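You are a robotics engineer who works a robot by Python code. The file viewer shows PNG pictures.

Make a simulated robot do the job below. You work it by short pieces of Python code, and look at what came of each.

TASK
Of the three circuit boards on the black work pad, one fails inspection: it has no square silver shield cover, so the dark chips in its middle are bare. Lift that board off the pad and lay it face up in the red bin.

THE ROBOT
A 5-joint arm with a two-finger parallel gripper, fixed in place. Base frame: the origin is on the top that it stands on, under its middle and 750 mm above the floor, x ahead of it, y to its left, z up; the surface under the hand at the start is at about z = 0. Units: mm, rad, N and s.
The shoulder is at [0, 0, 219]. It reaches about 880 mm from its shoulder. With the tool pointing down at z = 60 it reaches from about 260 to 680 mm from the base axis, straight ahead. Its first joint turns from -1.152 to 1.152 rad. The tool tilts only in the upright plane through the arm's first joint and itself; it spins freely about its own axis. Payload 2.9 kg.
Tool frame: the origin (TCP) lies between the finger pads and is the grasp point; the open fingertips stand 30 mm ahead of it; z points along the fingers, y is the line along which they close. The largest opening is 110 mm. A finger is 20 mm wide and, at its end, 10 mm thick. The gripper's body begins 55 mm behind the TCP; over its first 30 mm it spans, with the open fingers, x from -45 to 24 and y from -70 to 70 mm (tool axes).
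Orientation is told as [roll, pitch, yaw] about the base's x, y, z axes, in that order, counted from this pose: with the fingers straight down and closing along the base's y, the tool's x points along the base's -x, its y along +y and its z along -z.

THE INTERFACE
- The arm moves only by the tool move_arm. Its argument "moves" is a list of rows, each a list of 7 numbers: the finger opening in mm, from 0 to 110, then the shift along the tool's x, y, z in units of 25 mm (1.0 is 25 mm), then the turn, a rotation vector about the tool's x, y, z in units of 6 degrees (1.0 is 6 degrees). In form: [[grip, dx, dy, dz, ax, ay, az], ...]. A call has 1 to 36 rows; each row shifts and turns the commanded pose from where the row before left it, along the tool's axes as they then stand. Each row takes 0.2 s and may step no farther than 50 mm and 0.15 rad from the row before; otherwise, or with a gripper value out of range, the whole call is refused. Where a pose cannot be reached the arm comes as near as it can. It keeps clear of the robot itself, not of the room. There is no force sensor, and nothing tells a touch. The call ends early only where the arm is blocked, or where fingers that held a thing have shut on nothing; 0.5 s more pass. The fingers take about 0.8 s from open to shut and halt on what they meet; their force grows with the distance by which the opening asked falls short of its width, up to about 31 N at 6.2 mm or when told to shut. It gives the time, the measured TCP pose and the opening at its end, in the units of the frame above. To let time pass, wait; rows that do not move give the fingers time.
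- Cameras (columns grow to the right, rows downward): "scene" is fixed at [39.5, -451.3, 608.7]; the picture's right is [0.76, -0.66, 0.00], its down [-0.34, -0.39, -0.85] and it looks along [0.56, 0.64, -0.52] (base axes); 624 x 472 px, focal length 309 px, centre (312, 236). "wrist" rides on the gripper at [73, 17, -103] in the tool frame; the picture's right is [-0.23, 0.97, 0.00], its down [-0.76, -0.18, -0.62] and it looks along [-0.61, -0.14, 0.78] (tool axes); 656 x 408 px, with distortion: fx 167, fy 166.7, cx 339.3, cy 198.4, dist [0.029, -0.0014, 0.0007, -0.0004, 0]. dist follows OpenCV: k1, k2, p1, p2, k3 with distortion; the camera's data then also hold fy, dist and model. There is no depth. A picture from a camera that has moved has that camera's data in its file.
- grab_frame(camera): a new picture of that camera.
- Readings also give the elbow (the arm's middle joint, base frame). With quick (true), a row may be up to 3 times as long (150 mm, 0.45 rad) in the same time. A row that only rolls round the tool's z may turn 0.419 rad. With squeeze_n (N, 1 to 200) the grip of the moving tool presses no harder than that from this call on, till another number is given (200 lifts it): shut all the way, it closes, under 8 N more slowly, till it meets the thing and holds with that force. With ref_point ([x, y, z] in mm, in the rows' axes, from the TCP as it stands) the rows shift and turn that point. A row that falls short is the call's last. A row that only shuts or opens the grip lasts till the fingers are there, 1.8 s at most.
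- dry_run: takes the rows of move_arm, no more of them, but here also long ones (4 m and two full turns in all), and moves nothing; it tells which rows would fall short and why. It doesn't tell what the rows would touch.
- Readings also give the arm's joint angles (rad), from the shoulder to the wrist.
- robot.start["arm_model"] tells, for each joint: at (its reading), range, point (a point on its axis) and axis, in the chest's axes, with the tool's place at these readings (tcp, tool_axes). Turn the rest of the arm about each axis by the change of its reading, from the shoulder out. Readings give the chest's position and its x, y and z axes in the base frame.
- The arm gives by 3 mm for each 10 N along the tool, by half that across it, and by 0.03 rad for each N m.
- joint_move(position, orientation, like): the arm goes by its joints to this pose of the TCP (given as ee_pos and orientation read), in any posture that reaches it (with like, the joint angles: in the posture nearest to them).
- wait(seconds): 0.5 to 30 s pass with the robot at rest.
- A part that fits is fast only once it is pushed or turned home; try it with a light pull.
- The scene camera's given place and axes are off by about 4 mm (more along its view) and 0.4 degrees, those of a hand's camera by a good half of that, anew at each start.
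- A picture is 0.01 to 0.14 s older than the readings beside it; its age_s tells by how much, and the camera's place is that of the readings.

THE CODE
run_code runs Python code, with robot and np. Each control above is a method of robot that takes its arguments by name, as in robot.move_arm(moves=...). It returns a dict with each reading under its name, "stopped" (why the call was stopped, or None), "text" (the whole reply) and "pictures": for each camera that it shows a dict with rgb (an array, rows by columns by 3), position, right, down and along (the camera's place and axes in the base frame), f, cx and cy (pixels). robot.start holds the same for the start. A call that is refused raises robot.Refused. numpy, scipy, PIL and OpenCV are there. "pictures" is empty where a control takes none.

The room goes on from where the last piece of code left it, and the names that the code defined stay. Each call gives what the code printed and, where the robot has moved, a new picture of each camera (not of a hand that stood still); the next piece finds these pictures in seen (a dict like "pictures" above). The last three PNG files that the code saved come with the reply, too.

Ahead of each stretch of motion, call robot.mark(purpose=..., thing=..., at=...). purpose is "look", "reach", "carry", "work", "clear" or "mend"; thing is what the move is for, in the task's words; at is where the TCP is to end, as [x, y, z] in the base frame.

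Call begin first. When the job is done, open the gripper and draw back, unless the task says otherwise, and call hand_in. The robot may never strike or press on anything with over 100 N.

Request:
begin()

```text
The code runs in /workdir/runs/start0.
time_s: 0.0
ee_pos: [444.8, 131.1, 273.1]
orientation: [0.0, 0.0, -0.002]
gripper_width: 110.0
joint angles: [-0.286, 0.297, 0.0, 1.539, 0.0, 1.304, 0.286]
elbow: [120.9, 35.1, 536.8]
chest position: [-0.2, -0.2, 220.5]
chest axes: [[1.0, 0.0, 0.0], [0.0, 1.0, 0.0], [0.0, 0.0, 1.0]]
at 0 s; pictures: scene, wrist
```

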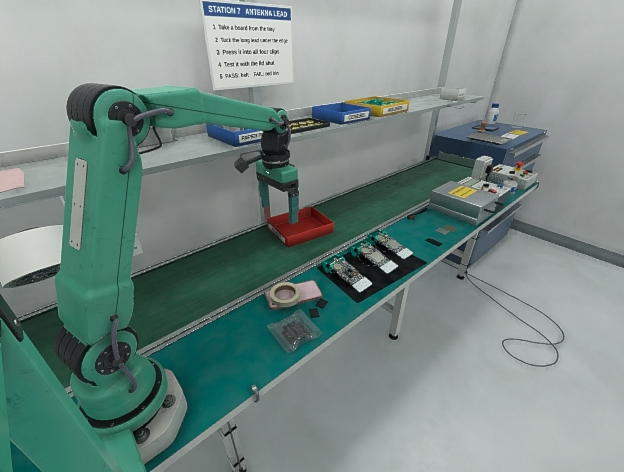

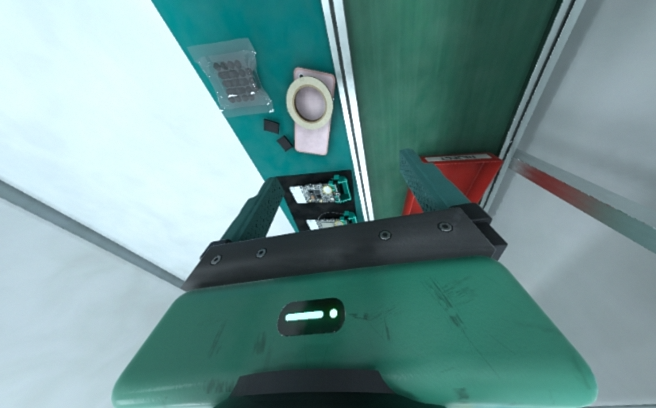

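```python
from PIL import Image
import cv2
S=robot.start
print({k:v for k,v in S.items() if k not in('pictures',)})
for c,p in S['pictures'].items(): print(c,{k:v for k,v in p.items() if k!='rgb'})
def crop(p,box,s,name):
    im=Image.fromarray(p['rgb']).crop(box); im=im.resize((im.width*s,im.height*s),Image.BICUBIC); im.save(name)
crop(S['pictures']['scene'],(300,215,440,315),8,'a.png')
crop(S['pictures']['wrist'],(260,150,380,250),8,'b.png')
crop(S['pictures']['scene'],(250,185,350,265),8,'c.png')
```

```text
{'stopped': None, 'text': 'time_s: 0.0\nee_pos: [444.8, 131.1, 273.1]\norientation: [0.0, 0.0, -0.002]\ngripper_width: 110.0\njoint angles: [-0.286, 0.297, 0.0, 1.539, 0.0, 1.304, 0.286]\nelbow: [120.9, 35.1, 536.8]\nchest position: [-0.2, -0.2, 220.5]\nchest axes: [[1.0, 0.0, 0.0], [0.0, 1.0, 0.0], [0.0, 0.0, 1.0]]', 'time_s': 0.0, 'ee_pos': [444.8, 131.1, 273.1], 'orientation': [0.0, 0.0, -0.002], 'gripper_width': 110.0, 'joint angles': [-0.286, 0.297, 0.0, 1.539, 0.0, 1.304, 0.286], 'elbow': [120.9, 35.1, 536.8], 'chest position': [-0.2, -0.2, 220.5], 'chest axes': [[1.0, 0.0, 0.0], [0.0, 1.0, 0.0], [0.0, 0.0, 1.0]], 'arm_model': {'at': [-0.28571, 0.29723, 0.0, 1.54025, 0.0, 1.30394, 0.28588], 'range': [[-1.11701, 1.11701], [-1.46608, 2.05949], [0.0, 0.0], [0.03491, 2.56563], [0.0, 0.0], [-1.8675, 2.16421], [-3.00197, 3.00197]], 'point': [[0.0, 0.0, -119.0], [0.0, 0.0, 0.0], [28.7, 8.4, 97.5], [122.2, 35.9, 316.6], [230.3, 67.6, 316.0], [444.3, 130.5, 255.1], [444.3, 130.5, 189.1]], 'axis': [[0.0, 0.0, -1.0], [-0.2818, 0.9595, 0.0], [0.0, 0.0, 0.0], [-0.2818, 0.9595, 0.0], [0.0, 0.0, 0.0], [-0.2818, 0.9595, 0.0], [0.0001, 0.0, -1.0]], 'slides': [False, False, False, False, False, False, False], 'tcp': [444.3, 130.5, 54.1], 'tool_axes': [[-1.0, 0.0003, -0.0001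], [0.0003, 1.0, 0.0], [0.0001, 0.0, -1.0]]}}
scene {'position': array([  39.5, -451.3,  608.7]), 'right': array([ 0.7557, -0.655 ,  0.    ]), 'down': array([-0.3418, -0.3943, -0.8531]), 'along': array([ 0.5587,  0.6446, -0.5218]), 'f': 308.8, 'cx': 312.0, 'cy': 236.0, 'age_s': 0.025}
wrist {'position': array([371.7, 147. , 377.1]), 'right': array([ 2.281e-01,  9.737e-01, -1.000e-04]), 'down': array([ 0.7614, -0.1782,  0.6233]), 'along': array([ 0.6069, -0.1423, -0.782 ]), 'f': 167.0, 'cx': 339.3, 'cy': 198.4, 'fy': 166.7, 'dist': array([ 0.029 , -0.0014,  0.0007, -0.0004,  0.    ]), 'model': 'radial', 'age_s': 0.018}
at 0 s; pictures: a.png, b.png, c.png
```

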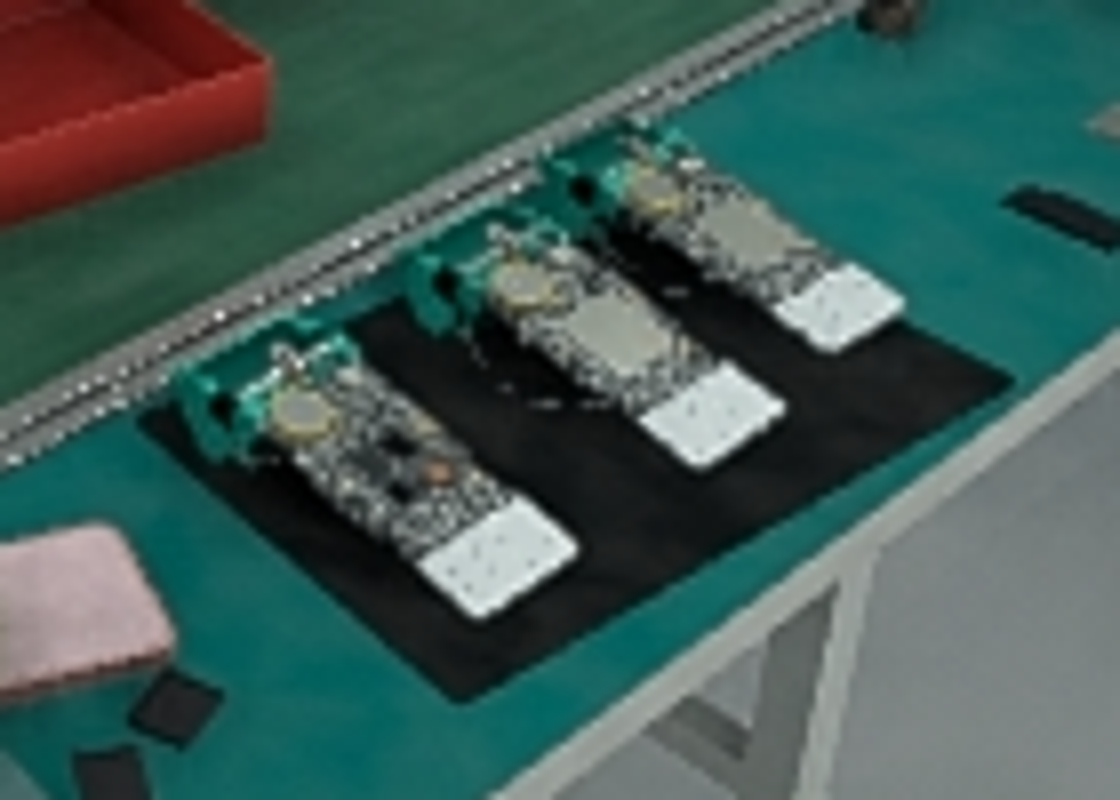

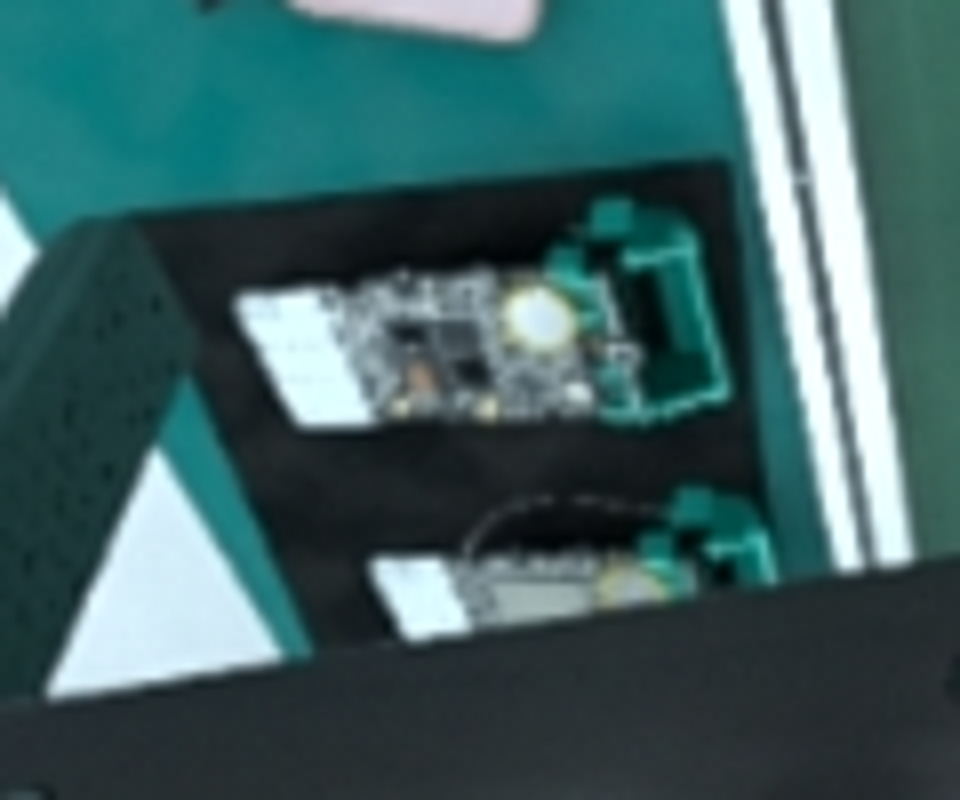

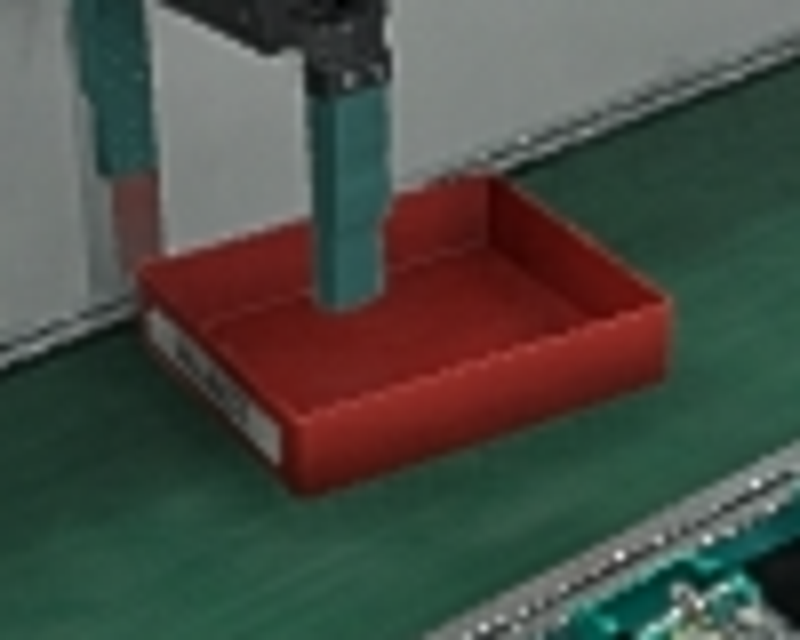

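```python
def ray(p,u,v):
    if 'dist' in p:
        K=np.array([[p['f'],0,p['cx']],[0,p['fy'],p['cy']],[0,0,1]])
        x,y=cv2.undistortPoints(np.array([[[u,v]]],float),K,np.array(p['dist'],float))[0,0]
    else: x,y=(u-p['cx'])/p['f'],(v-p['cy'])/p['f']
    d=np.array(p['along'])+x*np.array(p['right'])+y*np.array(p['down'])
    return np.array(p['position'],float),d/np.linalg.norm(d)
def onz(p,u,v,z):
    o,d=ray(p,u,v); return o+d*(z-o[2])/d[2]
def tri(*obs):
    A=np.zeros((3,3));b=np.zeros(3);R=[]
    for p,u,v in obs:
        o,d=ray(p,u,v);M=np.eye(3)-np.outer(d,d);A+=M;b+=M@o;R.append((o,M))
    X=np.linalg.solve(A,b);return X.round(1),[round(float(np.linalg.norm(M@(X-o))),1) for o,M in R]
def proj(p,X):
    X=np.atleast_2d(X)-p['position'];c=np.stack([X@p['right'],X@p['down'],X@p['along']],1)
    K=np.array([[p['f'],0,p['cx']],[0,p.get('fy',p['f']),p['cy']],[0,0,1]])
    return cv2.projectPoints(c,np.zeros(3),np.zeros(3),K,np.array(p.get('dist',np.zeros(5)),float))[0][:,0]
s0=S['pictures']['scene'];w0=S['pictures']['wrist']
A=lambda x,y:(s0,300+x/8-.5,215+y/8-.5)
B=lambda x,y:(w0,260+x/8-.5,150+y/8-.5)
C=lambda x,y:(s0,250+x/8-.5,185+y/8-.5)
for n,a,b in [('white near',A(475,622),B(235,297)),('white far',A(583,548),B(300,428)),('white in near',A(415,565),B(330,290)),('white in far',A(520,497),B(378,422)),('coin',A(302,410),B(540,318)),('orange',A(437,471),B(420,381)),('pad corner',A(135,418),B(725,160)),('b2 white near',A(700,470),B(368,560)),('coin2',A(522,283),B(632,590))]:
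    print(n,tri(a,b),onz(*a,0).round(),onz(*b,0).round())
for q in [(135,418),(462,705),(1015,380)]: print('pad',onz(*A(*q),0).round())
for q in [(300,497),(668,378),(145,340)]: print('bin bottom',onz(*C(*q),0).round())
for z in (30,35,40,45):
  print(z,[onz(*C(*q),z).round() for q in [(297,420),(672,300),(492,175),(137,272)]])
crop(w0,(390,130,530,230),8,'c.png')
```

```text
white near (array([579.5, -36.1,  15.8]), [3.7, 3.7]) [589. -26.   0.] [593. -46.   0.]
white far (array([636.5, -36.6,  17.7]), [2.5, 2.5]) [651. -25.   0.] [653. -47.   0.]
white in near (array([582.2,  -3.9,  19.3]), [3.3, 3.3]) [596.  10.   0.] [598. -14.   0.]
white in far (array([635.5,  -6.5,  23.9]), [2.6, 2.6]) [656.  11.   0.] [657. -18.   0.]
coin (array([591. ,  65.1,  45.8]), [2.8, 2.8]) [632. 106.   0.] [625.  53.   0.]
orange (array([614.8,  17. ,  33.1]), [2.9, 2.9]) [644.  43.   0.] [642.   3.   0.]
pad corner (array([564.5, 128.7,  19.1]), [3.8, 3.8]) [577. 147.   0.] [579. 127.   0.]
b2 white near (array([704.7, -36.7,  18.2]), [1.7, 1.7]) [723. -25.   0.] [724. -47.   0.]
coin2 (array([713.6,  64.5,  48.3]), [0.9, 0.9]) [770. 108.   0.] [765.  52.   0.]
pad [577. 147.   0.]
pad [553. -52.   0.]
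pad [870. -73.   0.]
bin bottom [576. 304.   0.]
bin bottom [773. 271.   0.]
bin bottom [603. 468.   0.]
30 [array([586., 318.,  30.]), array([790., 288.,  30.]), array([814., 449.,  30.]), array([610., 482.,  30.])]
35 [array([581., 311.,  35.]), array([784., 281.,  35.]), array([808., 441.,  35.]), array([605., 473.,  35.])]
40 [array([577., 305.,  40.]), array([777., 275.,  40.]), array([801., 434.,  40.]), array([600., 465.,  40.])]
45 [array([572., 298.,  45.]), array([771., 268.,  45.]), array([794., 426.,  45.]), array([596., 457.,  45.])]
at 0 s; pictures: c.png
```

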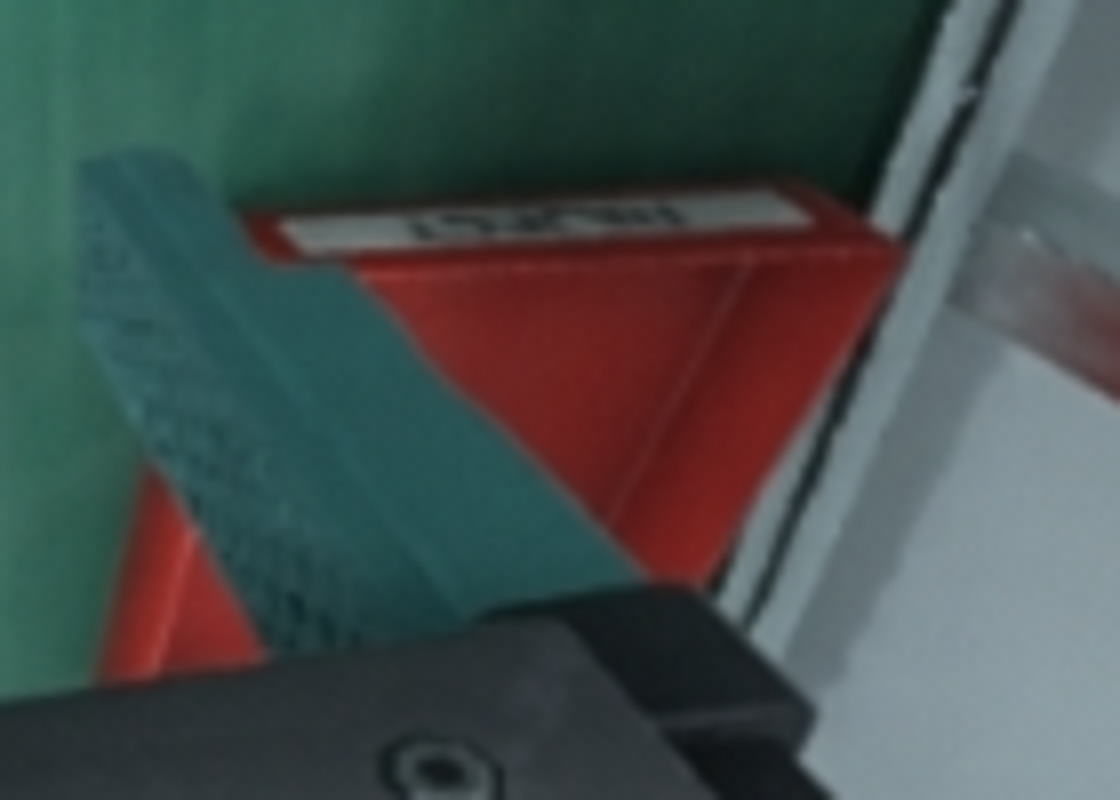

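```python
D=lambda x,y:(w0,390+x/8-.5,130+y/8-.5)
print(tri(C(137,272),D(905,248)),tri(C(145,340),D(790,178)))
crop(s0,(255,270,345,360),10,'a.png')
crop(w0,(180,25,350,165),6,'b.png')
crop(s0,(230,130,330,240),8,'c.png')
```

```text
(array([586.3, 428.7,  63.6]), [7.6, 7.6]) (array([583.6, 424.6,  28.6]), [6.2, 6.2])
at 0 s; pictures: a.png, b.png, c.png
```

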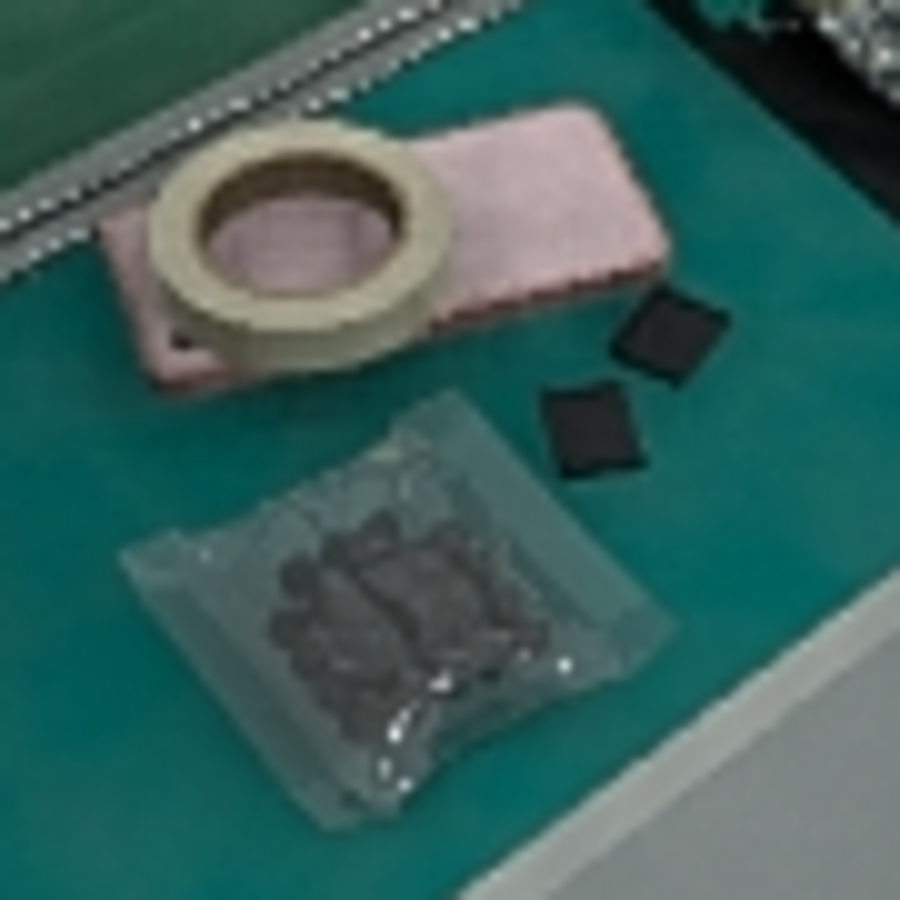

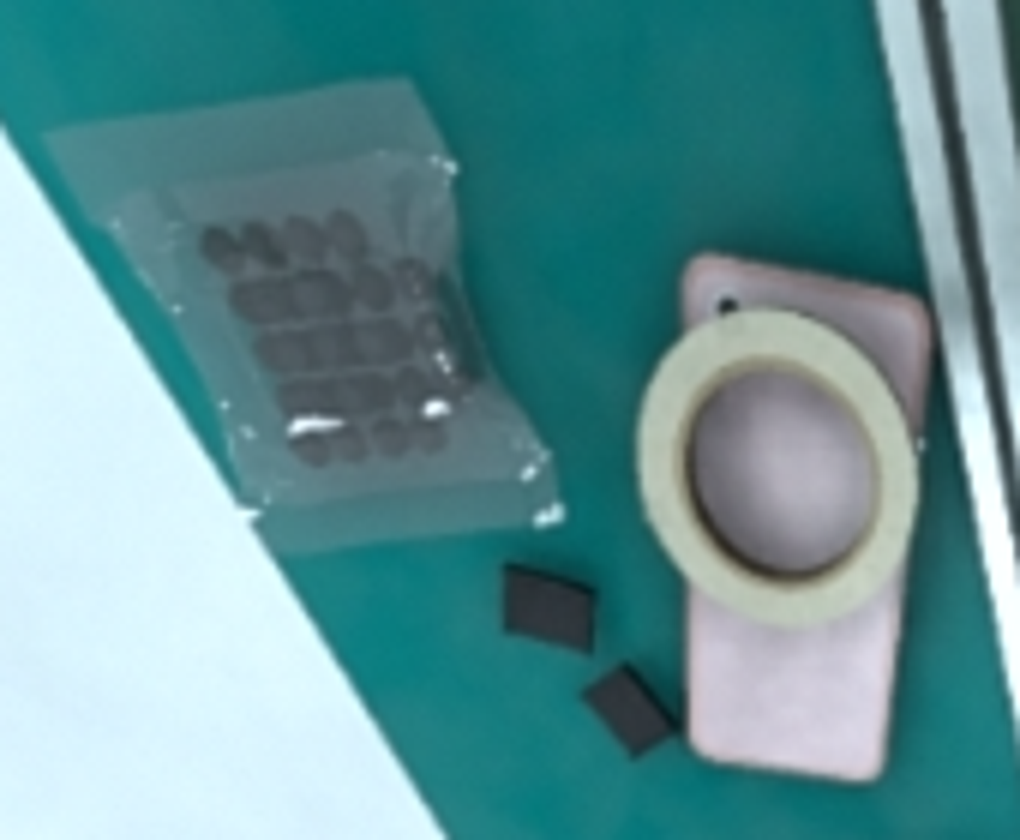

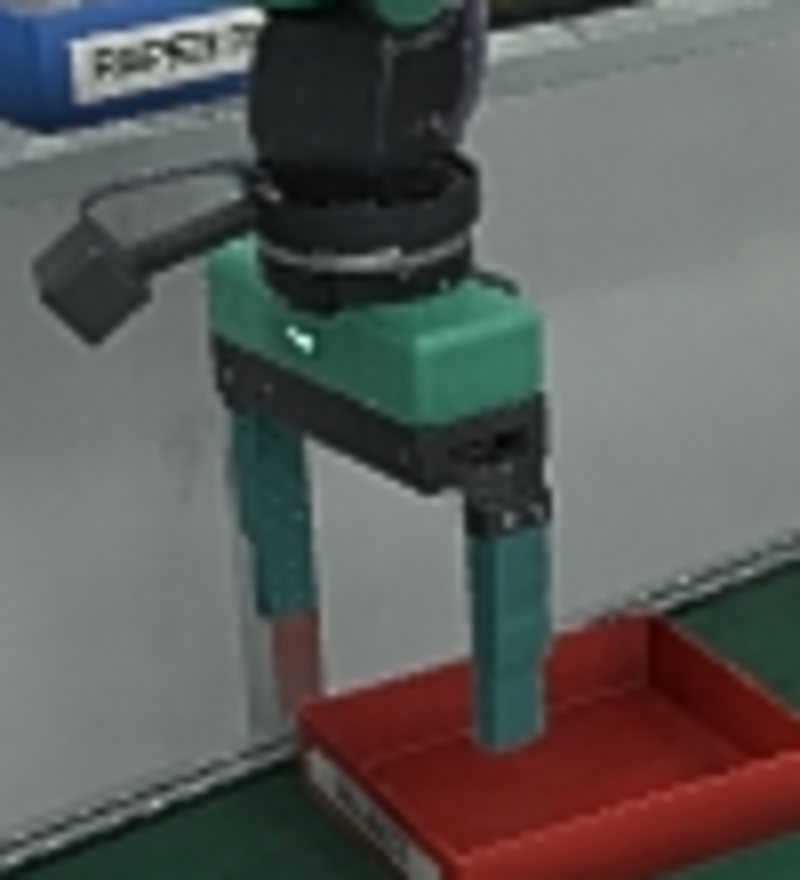

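```python
E=lambda x,y:(s0,255+x/10-.5,270+y/10-.5)
F=lambda x,y:(w0,180+x/6-.5,25+y/6-.5)
G=lambda x,y:(s0,230+x/8-.5,130+y/8-.5)
for n,a,b in [('chip1',E(592,428),F(549,608)),('chip2',E(671,333),F(630,710)),('hole',E(183,342),F(729,305)),('tape',E(301,224),F(780,468)),('bag1',E(120,555),F(410,77)),('bag2',E(328,832),F(42,135)),('bag3',E(678,625),F(285,555)),('bag4',E(452,388),F(565,522))]:
    print(n,tri(a,b),onz(*a,0).round(),onz(*b,0).round())
tips=np.array([[444.8+dx,131.1+dy,243.1] for dy in(-65,-55,55,65) for dx in(-10,10)])
print(((proj(s0,tips)+.5-[230,130])*8).round())
print((proj(w0,tips)).round(1))
print(((proj(w0,tips)+.5-[390,130])*8).round())
print(((proj(w0,tips)+.5-[260,150])*8).round())
```

```text
chip1 (array([432.4, -10.1,  13.5]), [3.9, 3.9]) [437.   0.   0.] [438. -18.   0.]
chip2 (array([470.9,   1.8,  14.7]), [3.5, 3.5]) [477.  13.   0.] [479.  -6.   0.]
hole (array([367.7,  81.7,  17.5]), [5.0, 5.0]) [373.  99.   0.] [372.  76.   0.]
tape (array([408.4,  84.4,  33.9]), [3.6, 3.6]) [426. 117.   0.] [416.  76.   0.]
bag1 (array([308.7,  22.9,  25.9]), [4.9, 4.9]) [316.  46.   0.] [309.  11.   0.]
bag2 (array([299. , -74.2,  25. ]), [4.6, 4.6]) [306. -56.   0.] [298. -92.   0.]
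bag3 (array([398.4, -79.9,  23.4]), [3.4, 3.4]) [409. -64.   0.] [403. -97.   0.]
bag4 (array([406.6,  13.7,  27.4]), [5.4, 5.4]) [418.  37.   0.] [415.   1.   0.]
[[527. 762.]
 [578. 741.]
 [506. 750.]
 [558. 729.]
 [303. 628.]
 [353. 611.]
 [287. 618.]
 [336. 601.]]
[[269.4 175.6]
 [279.2 192.6]
 [279.5 173.4]
 [288.6 190.7]
 [403.4 146.7]
 [403.2 168. ]
 [416.2 143.8]
 [415.  165.6]]
[[-961.  369.]
 [-883.  504.]
 [-880.  352.]
 [-807.  490.]
 [ 111.  137.]
 [ 110.  308.]
 [ 214.  115.]
 [ 204.  289.]]
[[  79.  209.]
 [ 157.  344.]
 [ 160.  192.]
 [ 233.  330.]
 [1151.  -23.]
 [1150.  148.]
 [1254.  -45.]
 [1244.  129.]]
at 0 s; pictures: none, as the robot has not moved
```

```python
from scipy.spatial.transform import Rotation as Rot
from scipy.optimize import least_squares
R0=np.diag([-1.,1,-1])
def Rtool(o): return Rot.from_euler('xyz',o).as_matrix()@R0
w0['Rt']=Rtool(S['orientation'])
def adj(p,x):
    q=dict(p)
    if 'dist' in p:
        Rt=p['Rt'];dt=Rt@x[6:9];dr=Rot.from_rotvec(Rt@x[9:12]*np.pi/180).as_matrix()
    else: dt=x[:3];dr=Rot.from_rotvec(x[3:6]*np.pi/180).as_matrix()
    q['position']=p['position']+dt
    for k in('right','down','along'): q[k]=dr@p[k]
    return q
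PTS={'chip1':[E(592,428),F(549,608)],'chip2':[E(671,333),F(630,710)],'hole':[E(183,342),F(729,305)],'tape':[E(301,224),F(780,468)],'bag1':[E(120,555),F(410,77)],'bag2':[E(328,832),F(42,135)],'bag3':[E(678,625),F(285,555)],'bag4':[E(452,388),F(565,522)],
'wn':[A(475,622),B(235,297)],'wf':[A(583,548),B(300,428)],'win':[A(415,565),B(330,290)],'wif':[A(520,497),B(378,422)],'coin':[A(302,410),B(540,318)],'orange':[A(437,471),B(420,381)],'pad':[A(135,418),B(725,160)],'b2wn':[A(700,470),B(368,560)],
'binT':[C(137,272),D(905,248)],'binB':[C(145,340),D(790,178)]}
FIX=[(G(495,756),tips[0]),(G(547,737),tips[1]),(G(474,744),tips[2]),(G(270,622),tips[4]),(G(319,607),tips[5]),(D(78,160),tips[4]),(D(80,325),tips[5]),(B(132,215),tips[2])]
ZP={'pad':(2,4),'chip1':(3,4),'chip2':(3,4)}
def BA(PTS,FIX,ZP,show=True):
    names=list(PTS);x0=np.concatenate([np.zeros(12)]+[tri(*PTS[n])[0] for n in names])
    def res(x):
        r=[x[:3]/4,x[3:6]/.35,x[6:9]/2.2,x[9:12]/.22];cache={}
        def g(p):
            if id(p) not in cache: cache[id(p)]=adj(p,x)
            return cache[id(p)]
        for i,n in enumerate(names):
            X=x[12+3*i:15+3*i]
            for p,u,v in PTS[n]: r.append((proj(g(p),X)[0]-[u,v])/.6)
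            if n in ZP: r.append([(X[2]-ZP[n][0])/ZP[n][1]])
        for (p,u,v),X in FIX: r.append((proj(g(p),X)[0]-[u,v])/1.)
        return np.concatenate(r)
    o=least_squares(res,x0,loss='soft_l1');x=o.x;sd=np.sqrt(np.diag(np.linalg.inv(o.jac.T@o.jac)))
    out={n:x[12+3*i:15+3*i] for i,n in enumerate(names)}
    if show:
        print(x[:12].round(2),o.cost)
        for i,n in enumerate(names): print(n,out[n].round(1),sd[12+3*i:15+3*i].round(1),[round(float(np.linalg.norm(proj(adj(p,x),out[n])[0]-[u,v])),1) for p,u,v in PTS[n]])
    return x[:12],out
cal,P=BA(PTS,FIX,ZP)
sa=adj(s0,cal)
for z in (P['binT'][2],40):
  print(z,[onz(sa,*C(*q)[1:],z).round() for q in [(297,420),(672,300),(492,175),(137,272)]])
for z in (P['binB'][2],0):
  print(z,[onz(sa,*C(*q)[1:],z).round() for q in [(300,497),(668,378),(145,340)]])
M=S['arm_model']
def fk(q):
    T=np.eye(4)
    for i in range(7):
        a=np.array(M['axis'][i]);
        if not a.any(): continue
        R=Rot.from_rotvec(a/np.linalg.norm(a)*(q[i]-M['at'][i])).as_matrix();p=np.array(M['point'][i]);U=np.eye(4);U[:3,:3]=R;U[:3,3]=p-R@p;T=T@U
    return T[:3,:3]@M['tcp']+T[:3,3]+[0,0,219],T[:3,:3]@np.array(M['tool_axes']).T
for e in (0.035,.2,.3,.4,.5):
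    p,R=fk([0,1.3,0,e,0,np.pi-1.3-e,0]);w=p-201*R[:,2];print(e,np.linalg.norm(w-[0,0,219]))
```

```text
[ 1.54 -2.86  0.37 -0.08  0.18 -0.6   1.16  3.31  1.05 -0.07 -0.06 -0.03] 6.071571965372758
chip1 [437.  -11.9   4.2] [1.6 1.6 2.3] [0.2, 0.1]
chip2 [4.767e+02 1.000e-01 4.300e+00] [1.8 1.7 2.4] [0.3, 0.2]
hole [371.5  81.9  10.1] [1.3 1.4 2.8] [0.1, 0.0]
tape [412.2  85.   25.7] [1.6 1.4 2.9] [0.9, 0.3]
bag1 [311.4  22.6  19.8] [1.3 1.5 2.4] [0.1, 0.0]
bag2 [301.3 -75.7  18.8] [1.5 1.9 2.3] [0.3, 0.2]
bag3 [401.6 -82.5  15.6] [1.6 1.8 2.4] [0.3, 0.2]
bag4 [411.2  12.4  18.9] [1.6 1.6 2.6] [0.5, 0.3]
wn [588.5 -39.3   4. ] [2.5 1.9 3.1] [0.3, 0.3]
wf [647.6 -39.9   5. ] [2.9 1.9 3.2] [0.0, 0.0]
win [591.9  -6.2   7.1] [2.5 1.8 3.1] [0.1, 0.0]
wif [647.2  -9.   10.8] [2.9 1.9 3.2] [0.0, 0.0]
coin [602.4  64.7  32.4] [2.7 1.7 3.2] [0.2, 0.2]
orange [626.2  15.1  20.1] [2.7 1.8 3.1] [0.0, 0.0]
pad [576.2 130.8   3.7] [2.4 1.7 3. ] [0.3, 0.1]
b2wn [718.6 -40.2   4.5] [3.5 2.1 3.4] [0.1, 0.1]
binT [611.1 454.5  38.1] [7.6 9.8 9.5] [0.5, 0.2]
binB [603.3 445.2   5.9] [6.4 8.3 8.8] [0.2, 0.1]
38.120609818346466 [array([584., 294.,  38.]), array([783., 262.,  38.]), array([808., 420.,  38.]), array([609., 454.,  38.])]
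40 [array([582., 292.,  40.]), array([781., 260.,  40.]), array([805., 417.,  40.]), array([607., 451.,  40.])]
5.869873555712077 [array([576., 285.,   6.]), array([770., 249.,   6.]), array([604., 445.,   6.])]
0 [array([581., 292.,   0.]), array([777., 256.,   0.]), array([610., 454.,   0.])]
0.035 680.9589869529871
0.2 682.4571022719597
0.3 681.1050294476163
0.4 678.050548773116
0.5 673.3012948595489
at 0 s; pictures: none, as the robot has not moved
```

```python
def pose(p,yaw,tilt):
    az=np.arctan2(p[1],p[0])
    return Rot.from_rotvec(np.radians(tilt)*np.array([np.sin(az),-np.cos(az),0])).as_matrix()@Rot.from_euler('z',yaw,degrees=True).as_matrix()@R0
cur=np.array([444.8,131.1,273.1,-0.1,0,110.])  # x y z yaw tilt grip
def rows_for(states,start):
    rows=[];p=start[:3];R=pose(p,start[3],start[4])
    for s in states:
        R2=pose(s[:3],s[3],s[4])
        rows.append([float(s[5]),*(R.T@(s[:3]-p)/25),*(np.degrees(Rot.from_matrix(R.T@R2).as_rotvec())/6)]);p=s[:3];R=R2
    return [[float(v) for v in r] for r in rows]
def ease(n,a=.25):
    t=(np.arange(n)+.5)/n;v=np.minimum(1,np.minimum(t,1-t)/a);return np.cumsum(v)/v.sum()
def line(a,b,n): return [a+(np.array(b,float)-a)*t for t in ease(n)]
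def go(states,**k):
    global cur,last
    r=robot.move_arm(moves=rows_for(states,cur),**k);cur=np.array(states[-1]);last=r
    print(r['text']);print('cmd',cur.round(1),'rot err',np.degrees(Rot.from_matrix(Rtool(r['orientation'])@pose(cur[:3],cur[3],cur[4]).T).as_rotvec()).round(2))
    return r
def snap():
    r=robot.grab_frame(camera='wrist');w=r['pictures']['wrist'];w['Rt']=Rtool(r.get('orientation',last['orientation']));w['tcp']=np.array(r.get('ee_pos',last['ee_pos']))
    return w,robot.grab_frame(camera='scene')['pictures']['scene']
st=line(cur,[606,40,135,-91,5,88],16)
print(robot.dry_run(moves=rows_for(st,cur))['text'])
robot.mark(purpose='reach',thing='circuit board without shield cover',at=[618,35,37])
go(st)
w1,s1=snap()
crop(w1,(230,60,450,260),5,'a.png')
crop(s1,(290,180,440,315),7,'b.png')
```

```text
every row is in reach
time_s: 3.8
ee_pos: [605.4, 39.6, 135.2]
orientation: [0.087, 0.005, -1.582]
gripper_width: 89.1
joint angles: [-0.065, 0.798, 0.0, 1.157, 0.0, 1.1, 1.648]
elbow: [262.4, 18.3, 436.9]
joints allow a turn about the tool's z of: [1.222, -4.538]
chest position: [-0.2, -0.2, 220.5]
chest axes: [[1.0, 0.0, 0.0], [0.0, 1.0, 0.0], [0.0, 0.0, 1.0]]
cmd [606.  40. 135. -91.   5.  88.] rot err [-0.13 -0.    0.34]
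at 4 s; pictures: scene, wrist, a.png, b.png
```

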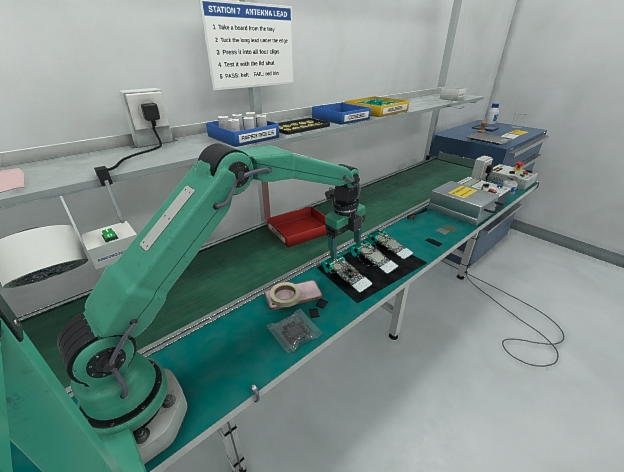

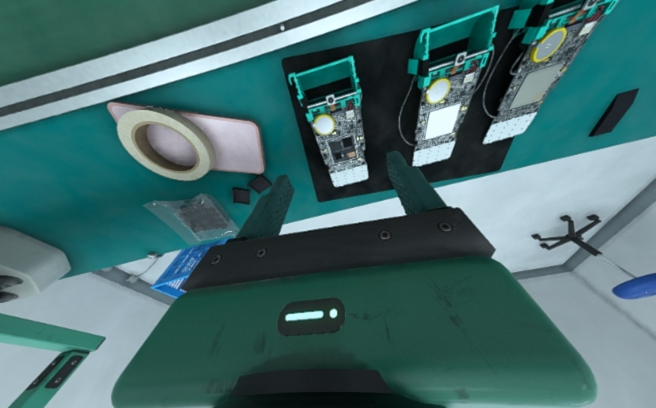

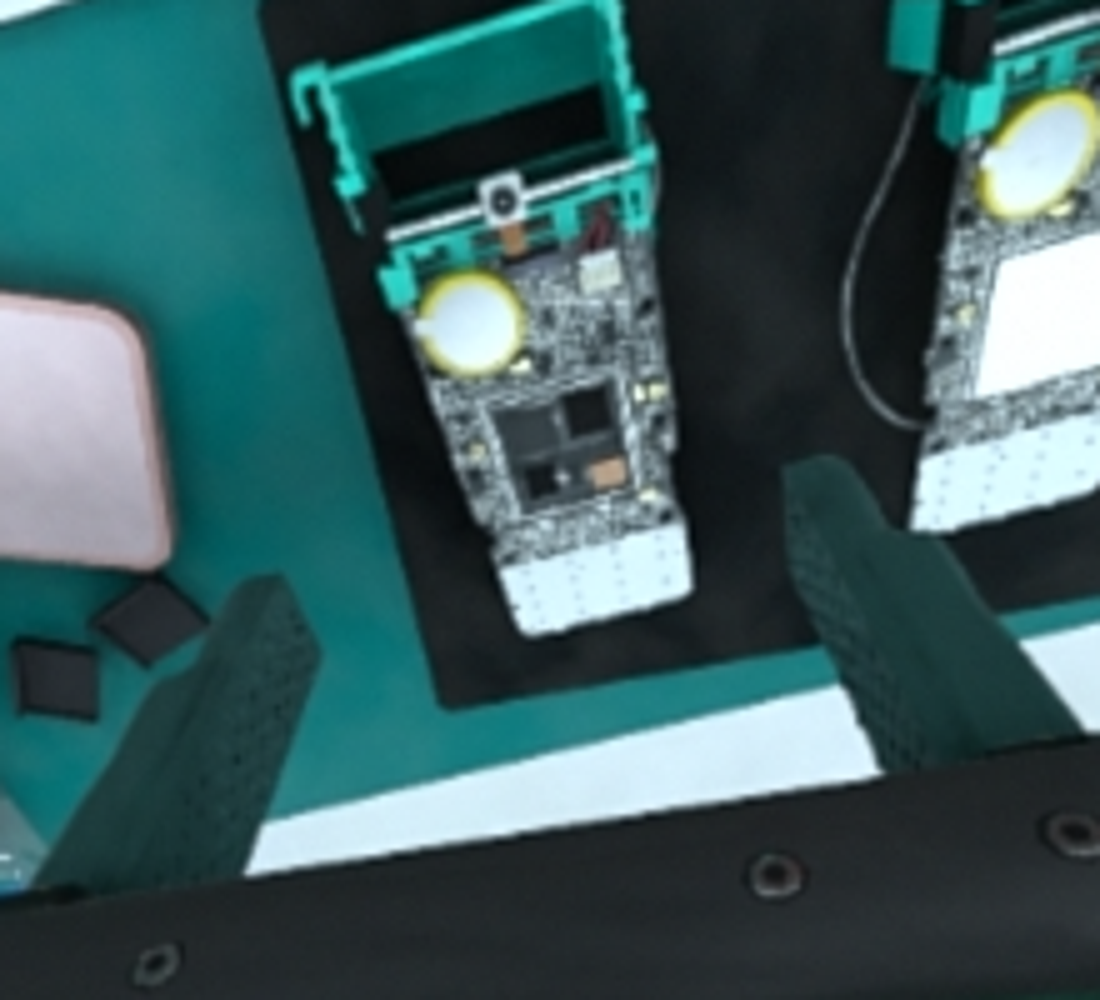

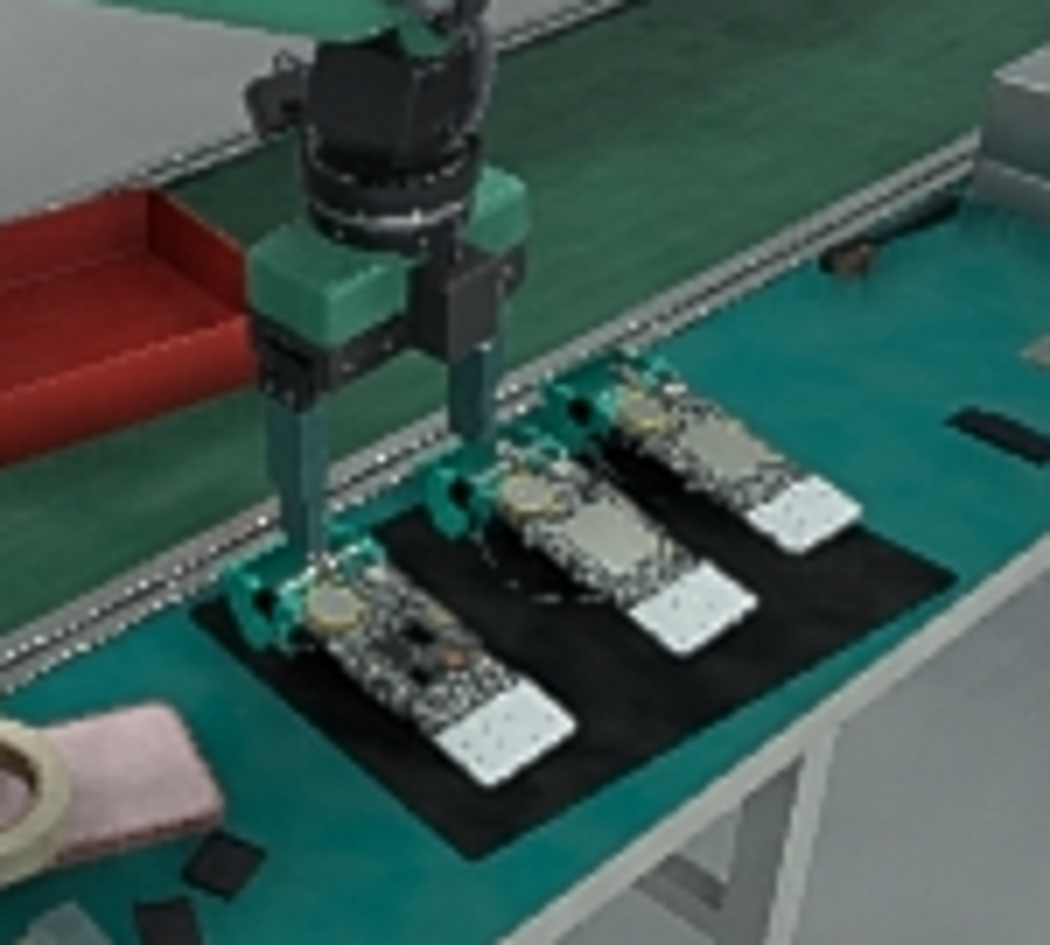

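```python
H=lambda x,y:(w1,230+x/5-.5,60+y/5-.5)
PTS['chip1'].append(H(57,679));PTS['chip2'].append(H(150,620));PTS['coin'].append(H(472,323));PTS['orange'].append(H(607,471))
PTS['wn'].append(H(522,640));PTS['wf'].append(H(695,595));PTS['win'].append(H(498,570));PTS['wif'].append(H(684,523));PTS['b2wn'].append(H(908,537))
PTS['pad2']=[A(462,705),H(443,712)];ZP['pad2']=(2,4)
cal,P=BA(PTS,FIX,ZP)
crop(w1,(270,45,390,195),8,'a.png')
crop(s0,(312,248,378,298),16,'b.png')
crop(w0,(284,168,360,212),14,'c.png')
```

```text
[ 0.79 -4.59  1.2  -0.17  0.07 -0.53  1.38  3.19  0.82 -0.05 -0.19 -0.11] 10.72817111841184
chip1 [438.8 -12.6   1.9] [1.1 1.1 1.7] [0.4, 0.4, 0.3]
chip2 [ 4.785e+02 -4.000e-01  2.400e+00] [1.  1.  1.8] [0.3, 0.4, 0.2]
hole [372.2  81.4   8.9] [1.1 1.2 2.6] [0.1, 0.0]
tape [413.   84.5  24.7] [1.4 1.2 2.8] [0.9, 0.3]
bag1 [312.   21.8  18.6] [1.2 1.3 2.2] [0.0, 0.0]
bag2 [301.9 -76.8  17.7] [1.2 1.6 2.1] [0.3, 0.1]
bag3 [402.7 -83.5  14.8] [1.3 1.5 2.2] [0.3, 0.2]
bag4 [412.1  11.7  17.9] [1.3 1.3 2.5] [0.5, 0.3]
wn [590.1 -40.5   4.1] [1.  1.3 2.3] [0.5, 0.3, 0.3]
wf [649.6 -40.4   4.5] [1.1 1.3 2.3] [0.0, 0.0, 0.0]
win [590.6  -9.1  10.3] [0.9 1.3 2.2] [0.2, 1.5, 0.4]
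wif [648.7  -9.9  10.8] [1.  1.2 2.4] [0.1, 0.2, 0.1]
coin [604.8  65.   30.7] [0.8 0.8 2.3] [0.2, 0.4, 0.1]
orange [629.   15.4  18.2] [0.9 1.1 2.3] [0.1, 0.5, 0.2]
pad [577.6 130.7   3.1] [2.1 1.5 2.8] [0.2, 0.1]
b2wn [720.1 -40.2   3.6] [1.6 1.6 2.6] [0.3, 0.3, 0.3]
binT [613.4 457.4  35.6] [7.7 9.5 9.6] [0.5, 0.2]
binB [605.4 447.7   3.4] [6.3 7.9 8.8] [0.2, 0.1]
pad2 [554.7 -64.1   1.8] [1.1 1.4 1.9] [0.1, 0.0]
at 4 s; pictures: a.png, b.png, c.png
```

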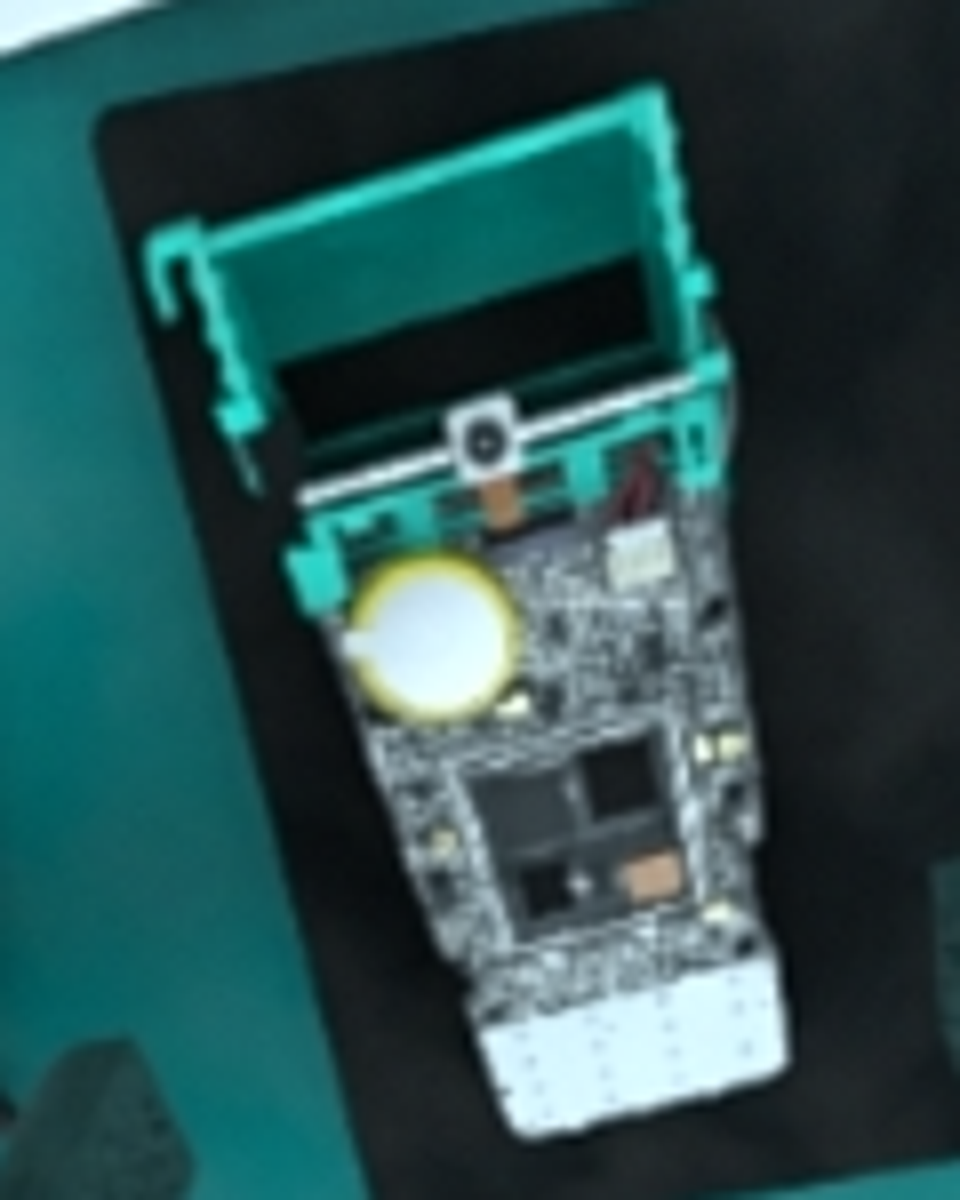

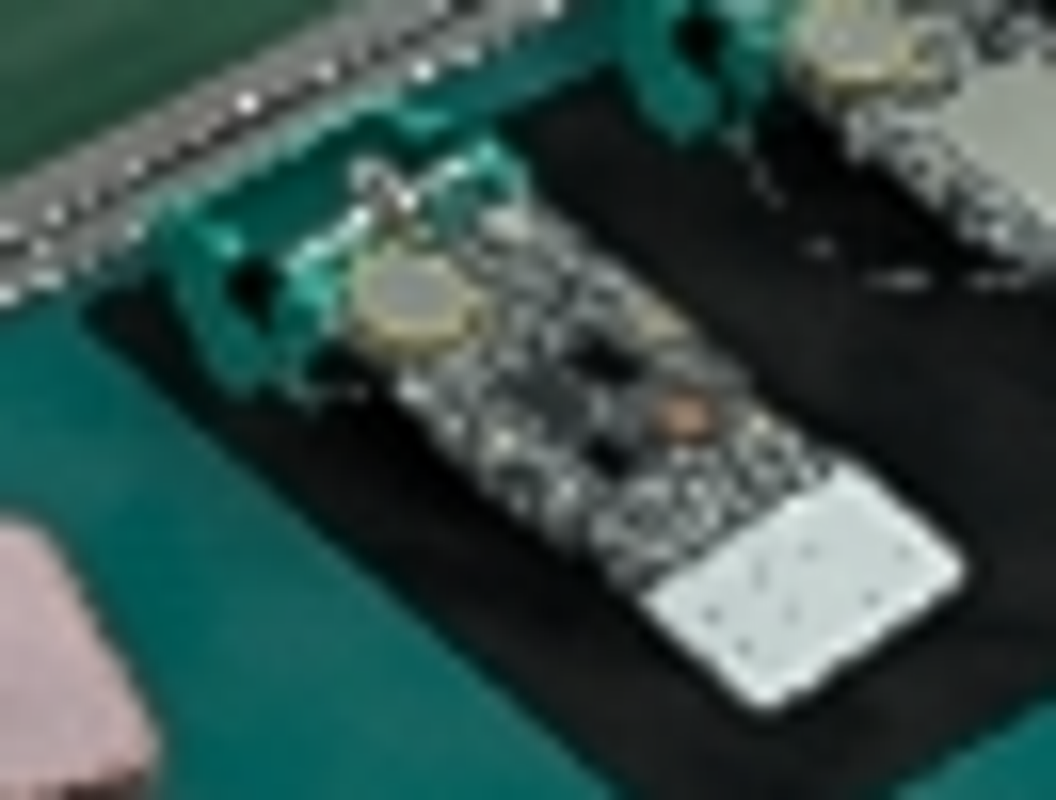

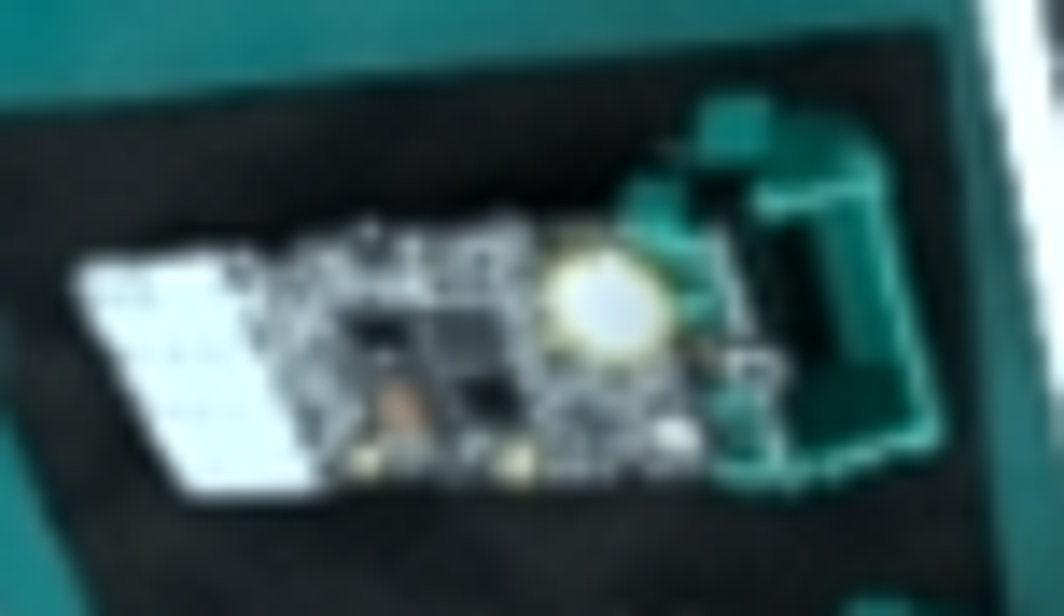

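```python
I=lambda x,y:(w1,270+x/8-.5,45+y/8-.5)
J=lambda x,y:(s0,312+x/16-.5,248+y/16-.5)
K=lambda x,y:(w0,284+x/14-.5,168+y/14-.5)
PTS['pad'].append(I(90,110))
PTS['win']=[J(640,600),K(232,252),I(478,1028)]
PTS['dk1']=[I(615,778),J(605,360),K(492,398)]
PTS['dk2']=[I(545,890),J(610,455),K(380,332)]
PTS['conn']=[I(640,550),J(505,222),K(675,436)]
PTS['cam']=[I(486,440),J(372,180),K(755,368)]
PTS['gfar']=[I(662,88),K(940,440)]
PTS['gnear']=[I(195,225),K(880,185),J(178,210)]
PTS['gold']=[I(718,745),K(517,460),J(660,322)]
PTS['barL']=[I(300,498),K(715,232),J(285,262)]
cal,P=BA(PTS,FIX,ZP)
wa=adj(w1,cal)
def onplane(p,u,v,z0=4.0,y0=-40.5,sl=.21):
    o,d=ray(p,u,v);t=(z0+sl*(o[1]-y0)-o[2])/(d[2]-sl*d[1]);return o+t*d
for q in [(322,620),(372,770),(440,958),(468,1000),(725,500),(745,660),(762,835),(745,850),(775,950),(302,615),(285,550)]: print(q,onplane(wa,*I(*q)[1:]).round(1))
for q in [(145,240),(165,320),(220,410),(735,400)]: print(q,onz(wa,*I(*q)[1:],33).round(1),onz(wa,*I(*q)[1:],15).round(1))
sa=adj(s0,cal)
crop(s1,(260,200,340,255),14,'c.png')
```

```text
[ 0.79 -4.58  1.14 -0.16  0.08 -0.54  1.48  3.11  0.74 -0.07 -0.21 -0.12] 11.113918053378047
chip1 [438.8 -12.6   2. ] [1.  1.  1.7] [0.3, 0.4, 0.3]
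chip2 [ 4.786e+02 -4.000e-01  2.400e+00] [1.  1.  1.7] [0.3, 0.4, 0.2]
hole [372.2  81.4   8.8] [1.1 1.2 2.6] [0.1, 0.0]
tape [413.1  84.6  24.6] [1.3 1.2 2.7] [0.9, 0.3]
bag1 [312.   21.8  18.6] [1.  1.3 2.2] [0.0, 0.0]
bag2 [302.  -76.7  17.6] [1.1 1.6 2. ] [0.3, 0.2]
bag3 [402.7 -83.5  14.7] [1.1 1.5 2.2] [0.2, 0.2]
bag4 [412.2  11.7  17.8] [1.2 1.3 2.5] [0.5, 0.3]
wn [590.1 -40.5   4.2] [1.  1.3 2.2] [0.5, 0.3, 0.3]
wf [649.6 -40.5   4.5] [1.  1.3 2.2] [0.1, 0.1, 0.0]
win [590.9  -8.9   9.7] [0.9 1.2 2.1] [0.1, 0.7, 0.3]
wif [648.8  -9.9  10.8] [1.  1.2 2.3] [0.1, 0.2, 0.2]
coin [604.9  65.   30.8] [0.8 0.8 2.2] [0.2, 0.3, 0.1]
orange [629.   15.4  18.2] [0.9 1.1 2.2] [0.1, 0.4, 0.2]
pad [578.6 131.6   2.1] [0.9 0.8 2. ] [0.1, 0.4, 0.1]
b2wn [720.2 -40.2   3.6] [1.5 1.5 2.5] [0.3, 0.3, 0.3]
binT [614.  458.3  35.1] [7.4 9.1 9.2] [0.5, 0.2]
binB [606.  448.5   2.9] [6.1 7.5 8.4] [0.2, 0.1]
pad2 [554.7 -64.2   1.8] [1.1 1.3 1.9] [0.0, 0.0]
dk1 [626.5  34.6  21.4] [0.9 1.  2.3] [0.2, 0.3, 0.2]
dk2 [610.4  17.2  16.9] [0.8 1.  2.2] [0.1, 0.1, 0.2]
conn [636.1  68.7  31.2] [0.9 0.8 2.4] [0.1, 0.3, 0.1]
cam [618.6  88.   38.9] [0.8 0.7 2.3] [0.1, 0.4, 0.1]
gfar [648.6 115.9  31.1] [1.1 0.8 3.7] [0.1, 0.5]
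gnear [590.5 117.   29.9] [0.8 0.7 2.2] [0.1, 0.2, 0.3]
gold [643.7  35.1  20.9] [0.9 1.  2.4] [0.1, 0.4, 0.2]
barL [592.5  86.8  32.3] [0.8 0.7 2.1] [0.1, 0.2, 0.1]
(322, 620) [589.5  70.7  27.4]
(372, 770) [588.8  46.8  22.3]
(440, 958) [588.7   8.9  14.4]
(468, 1000) [591.   -1.9  12.1]
(725, 500) [649.6  71.   27.4]
(745, 660) [649.8  47.5  22.5]
(762, 835) [649.3  16.2  15.9]
(745, 850) [646.1  14.1  15.5]
(775, 950) [649.2  -8.9  10.6]
(302, 615) [587.   72.1  27.7]
(285, 550) [588.   80.9  29.5]
(145, 240) [584.5 117.   33. ] [581.7 117.3  15. ]
(165, 320) [583.5 109.2  33. ] [580.6 108.8  15. ]
(220, 410) [586.3  98.7  33. ] [583.7  97.5  15. ]
(735, 400) [651.9  83.2  33. ] [655.   80.6  15. ]
at 4 s; pictures: c.png
```

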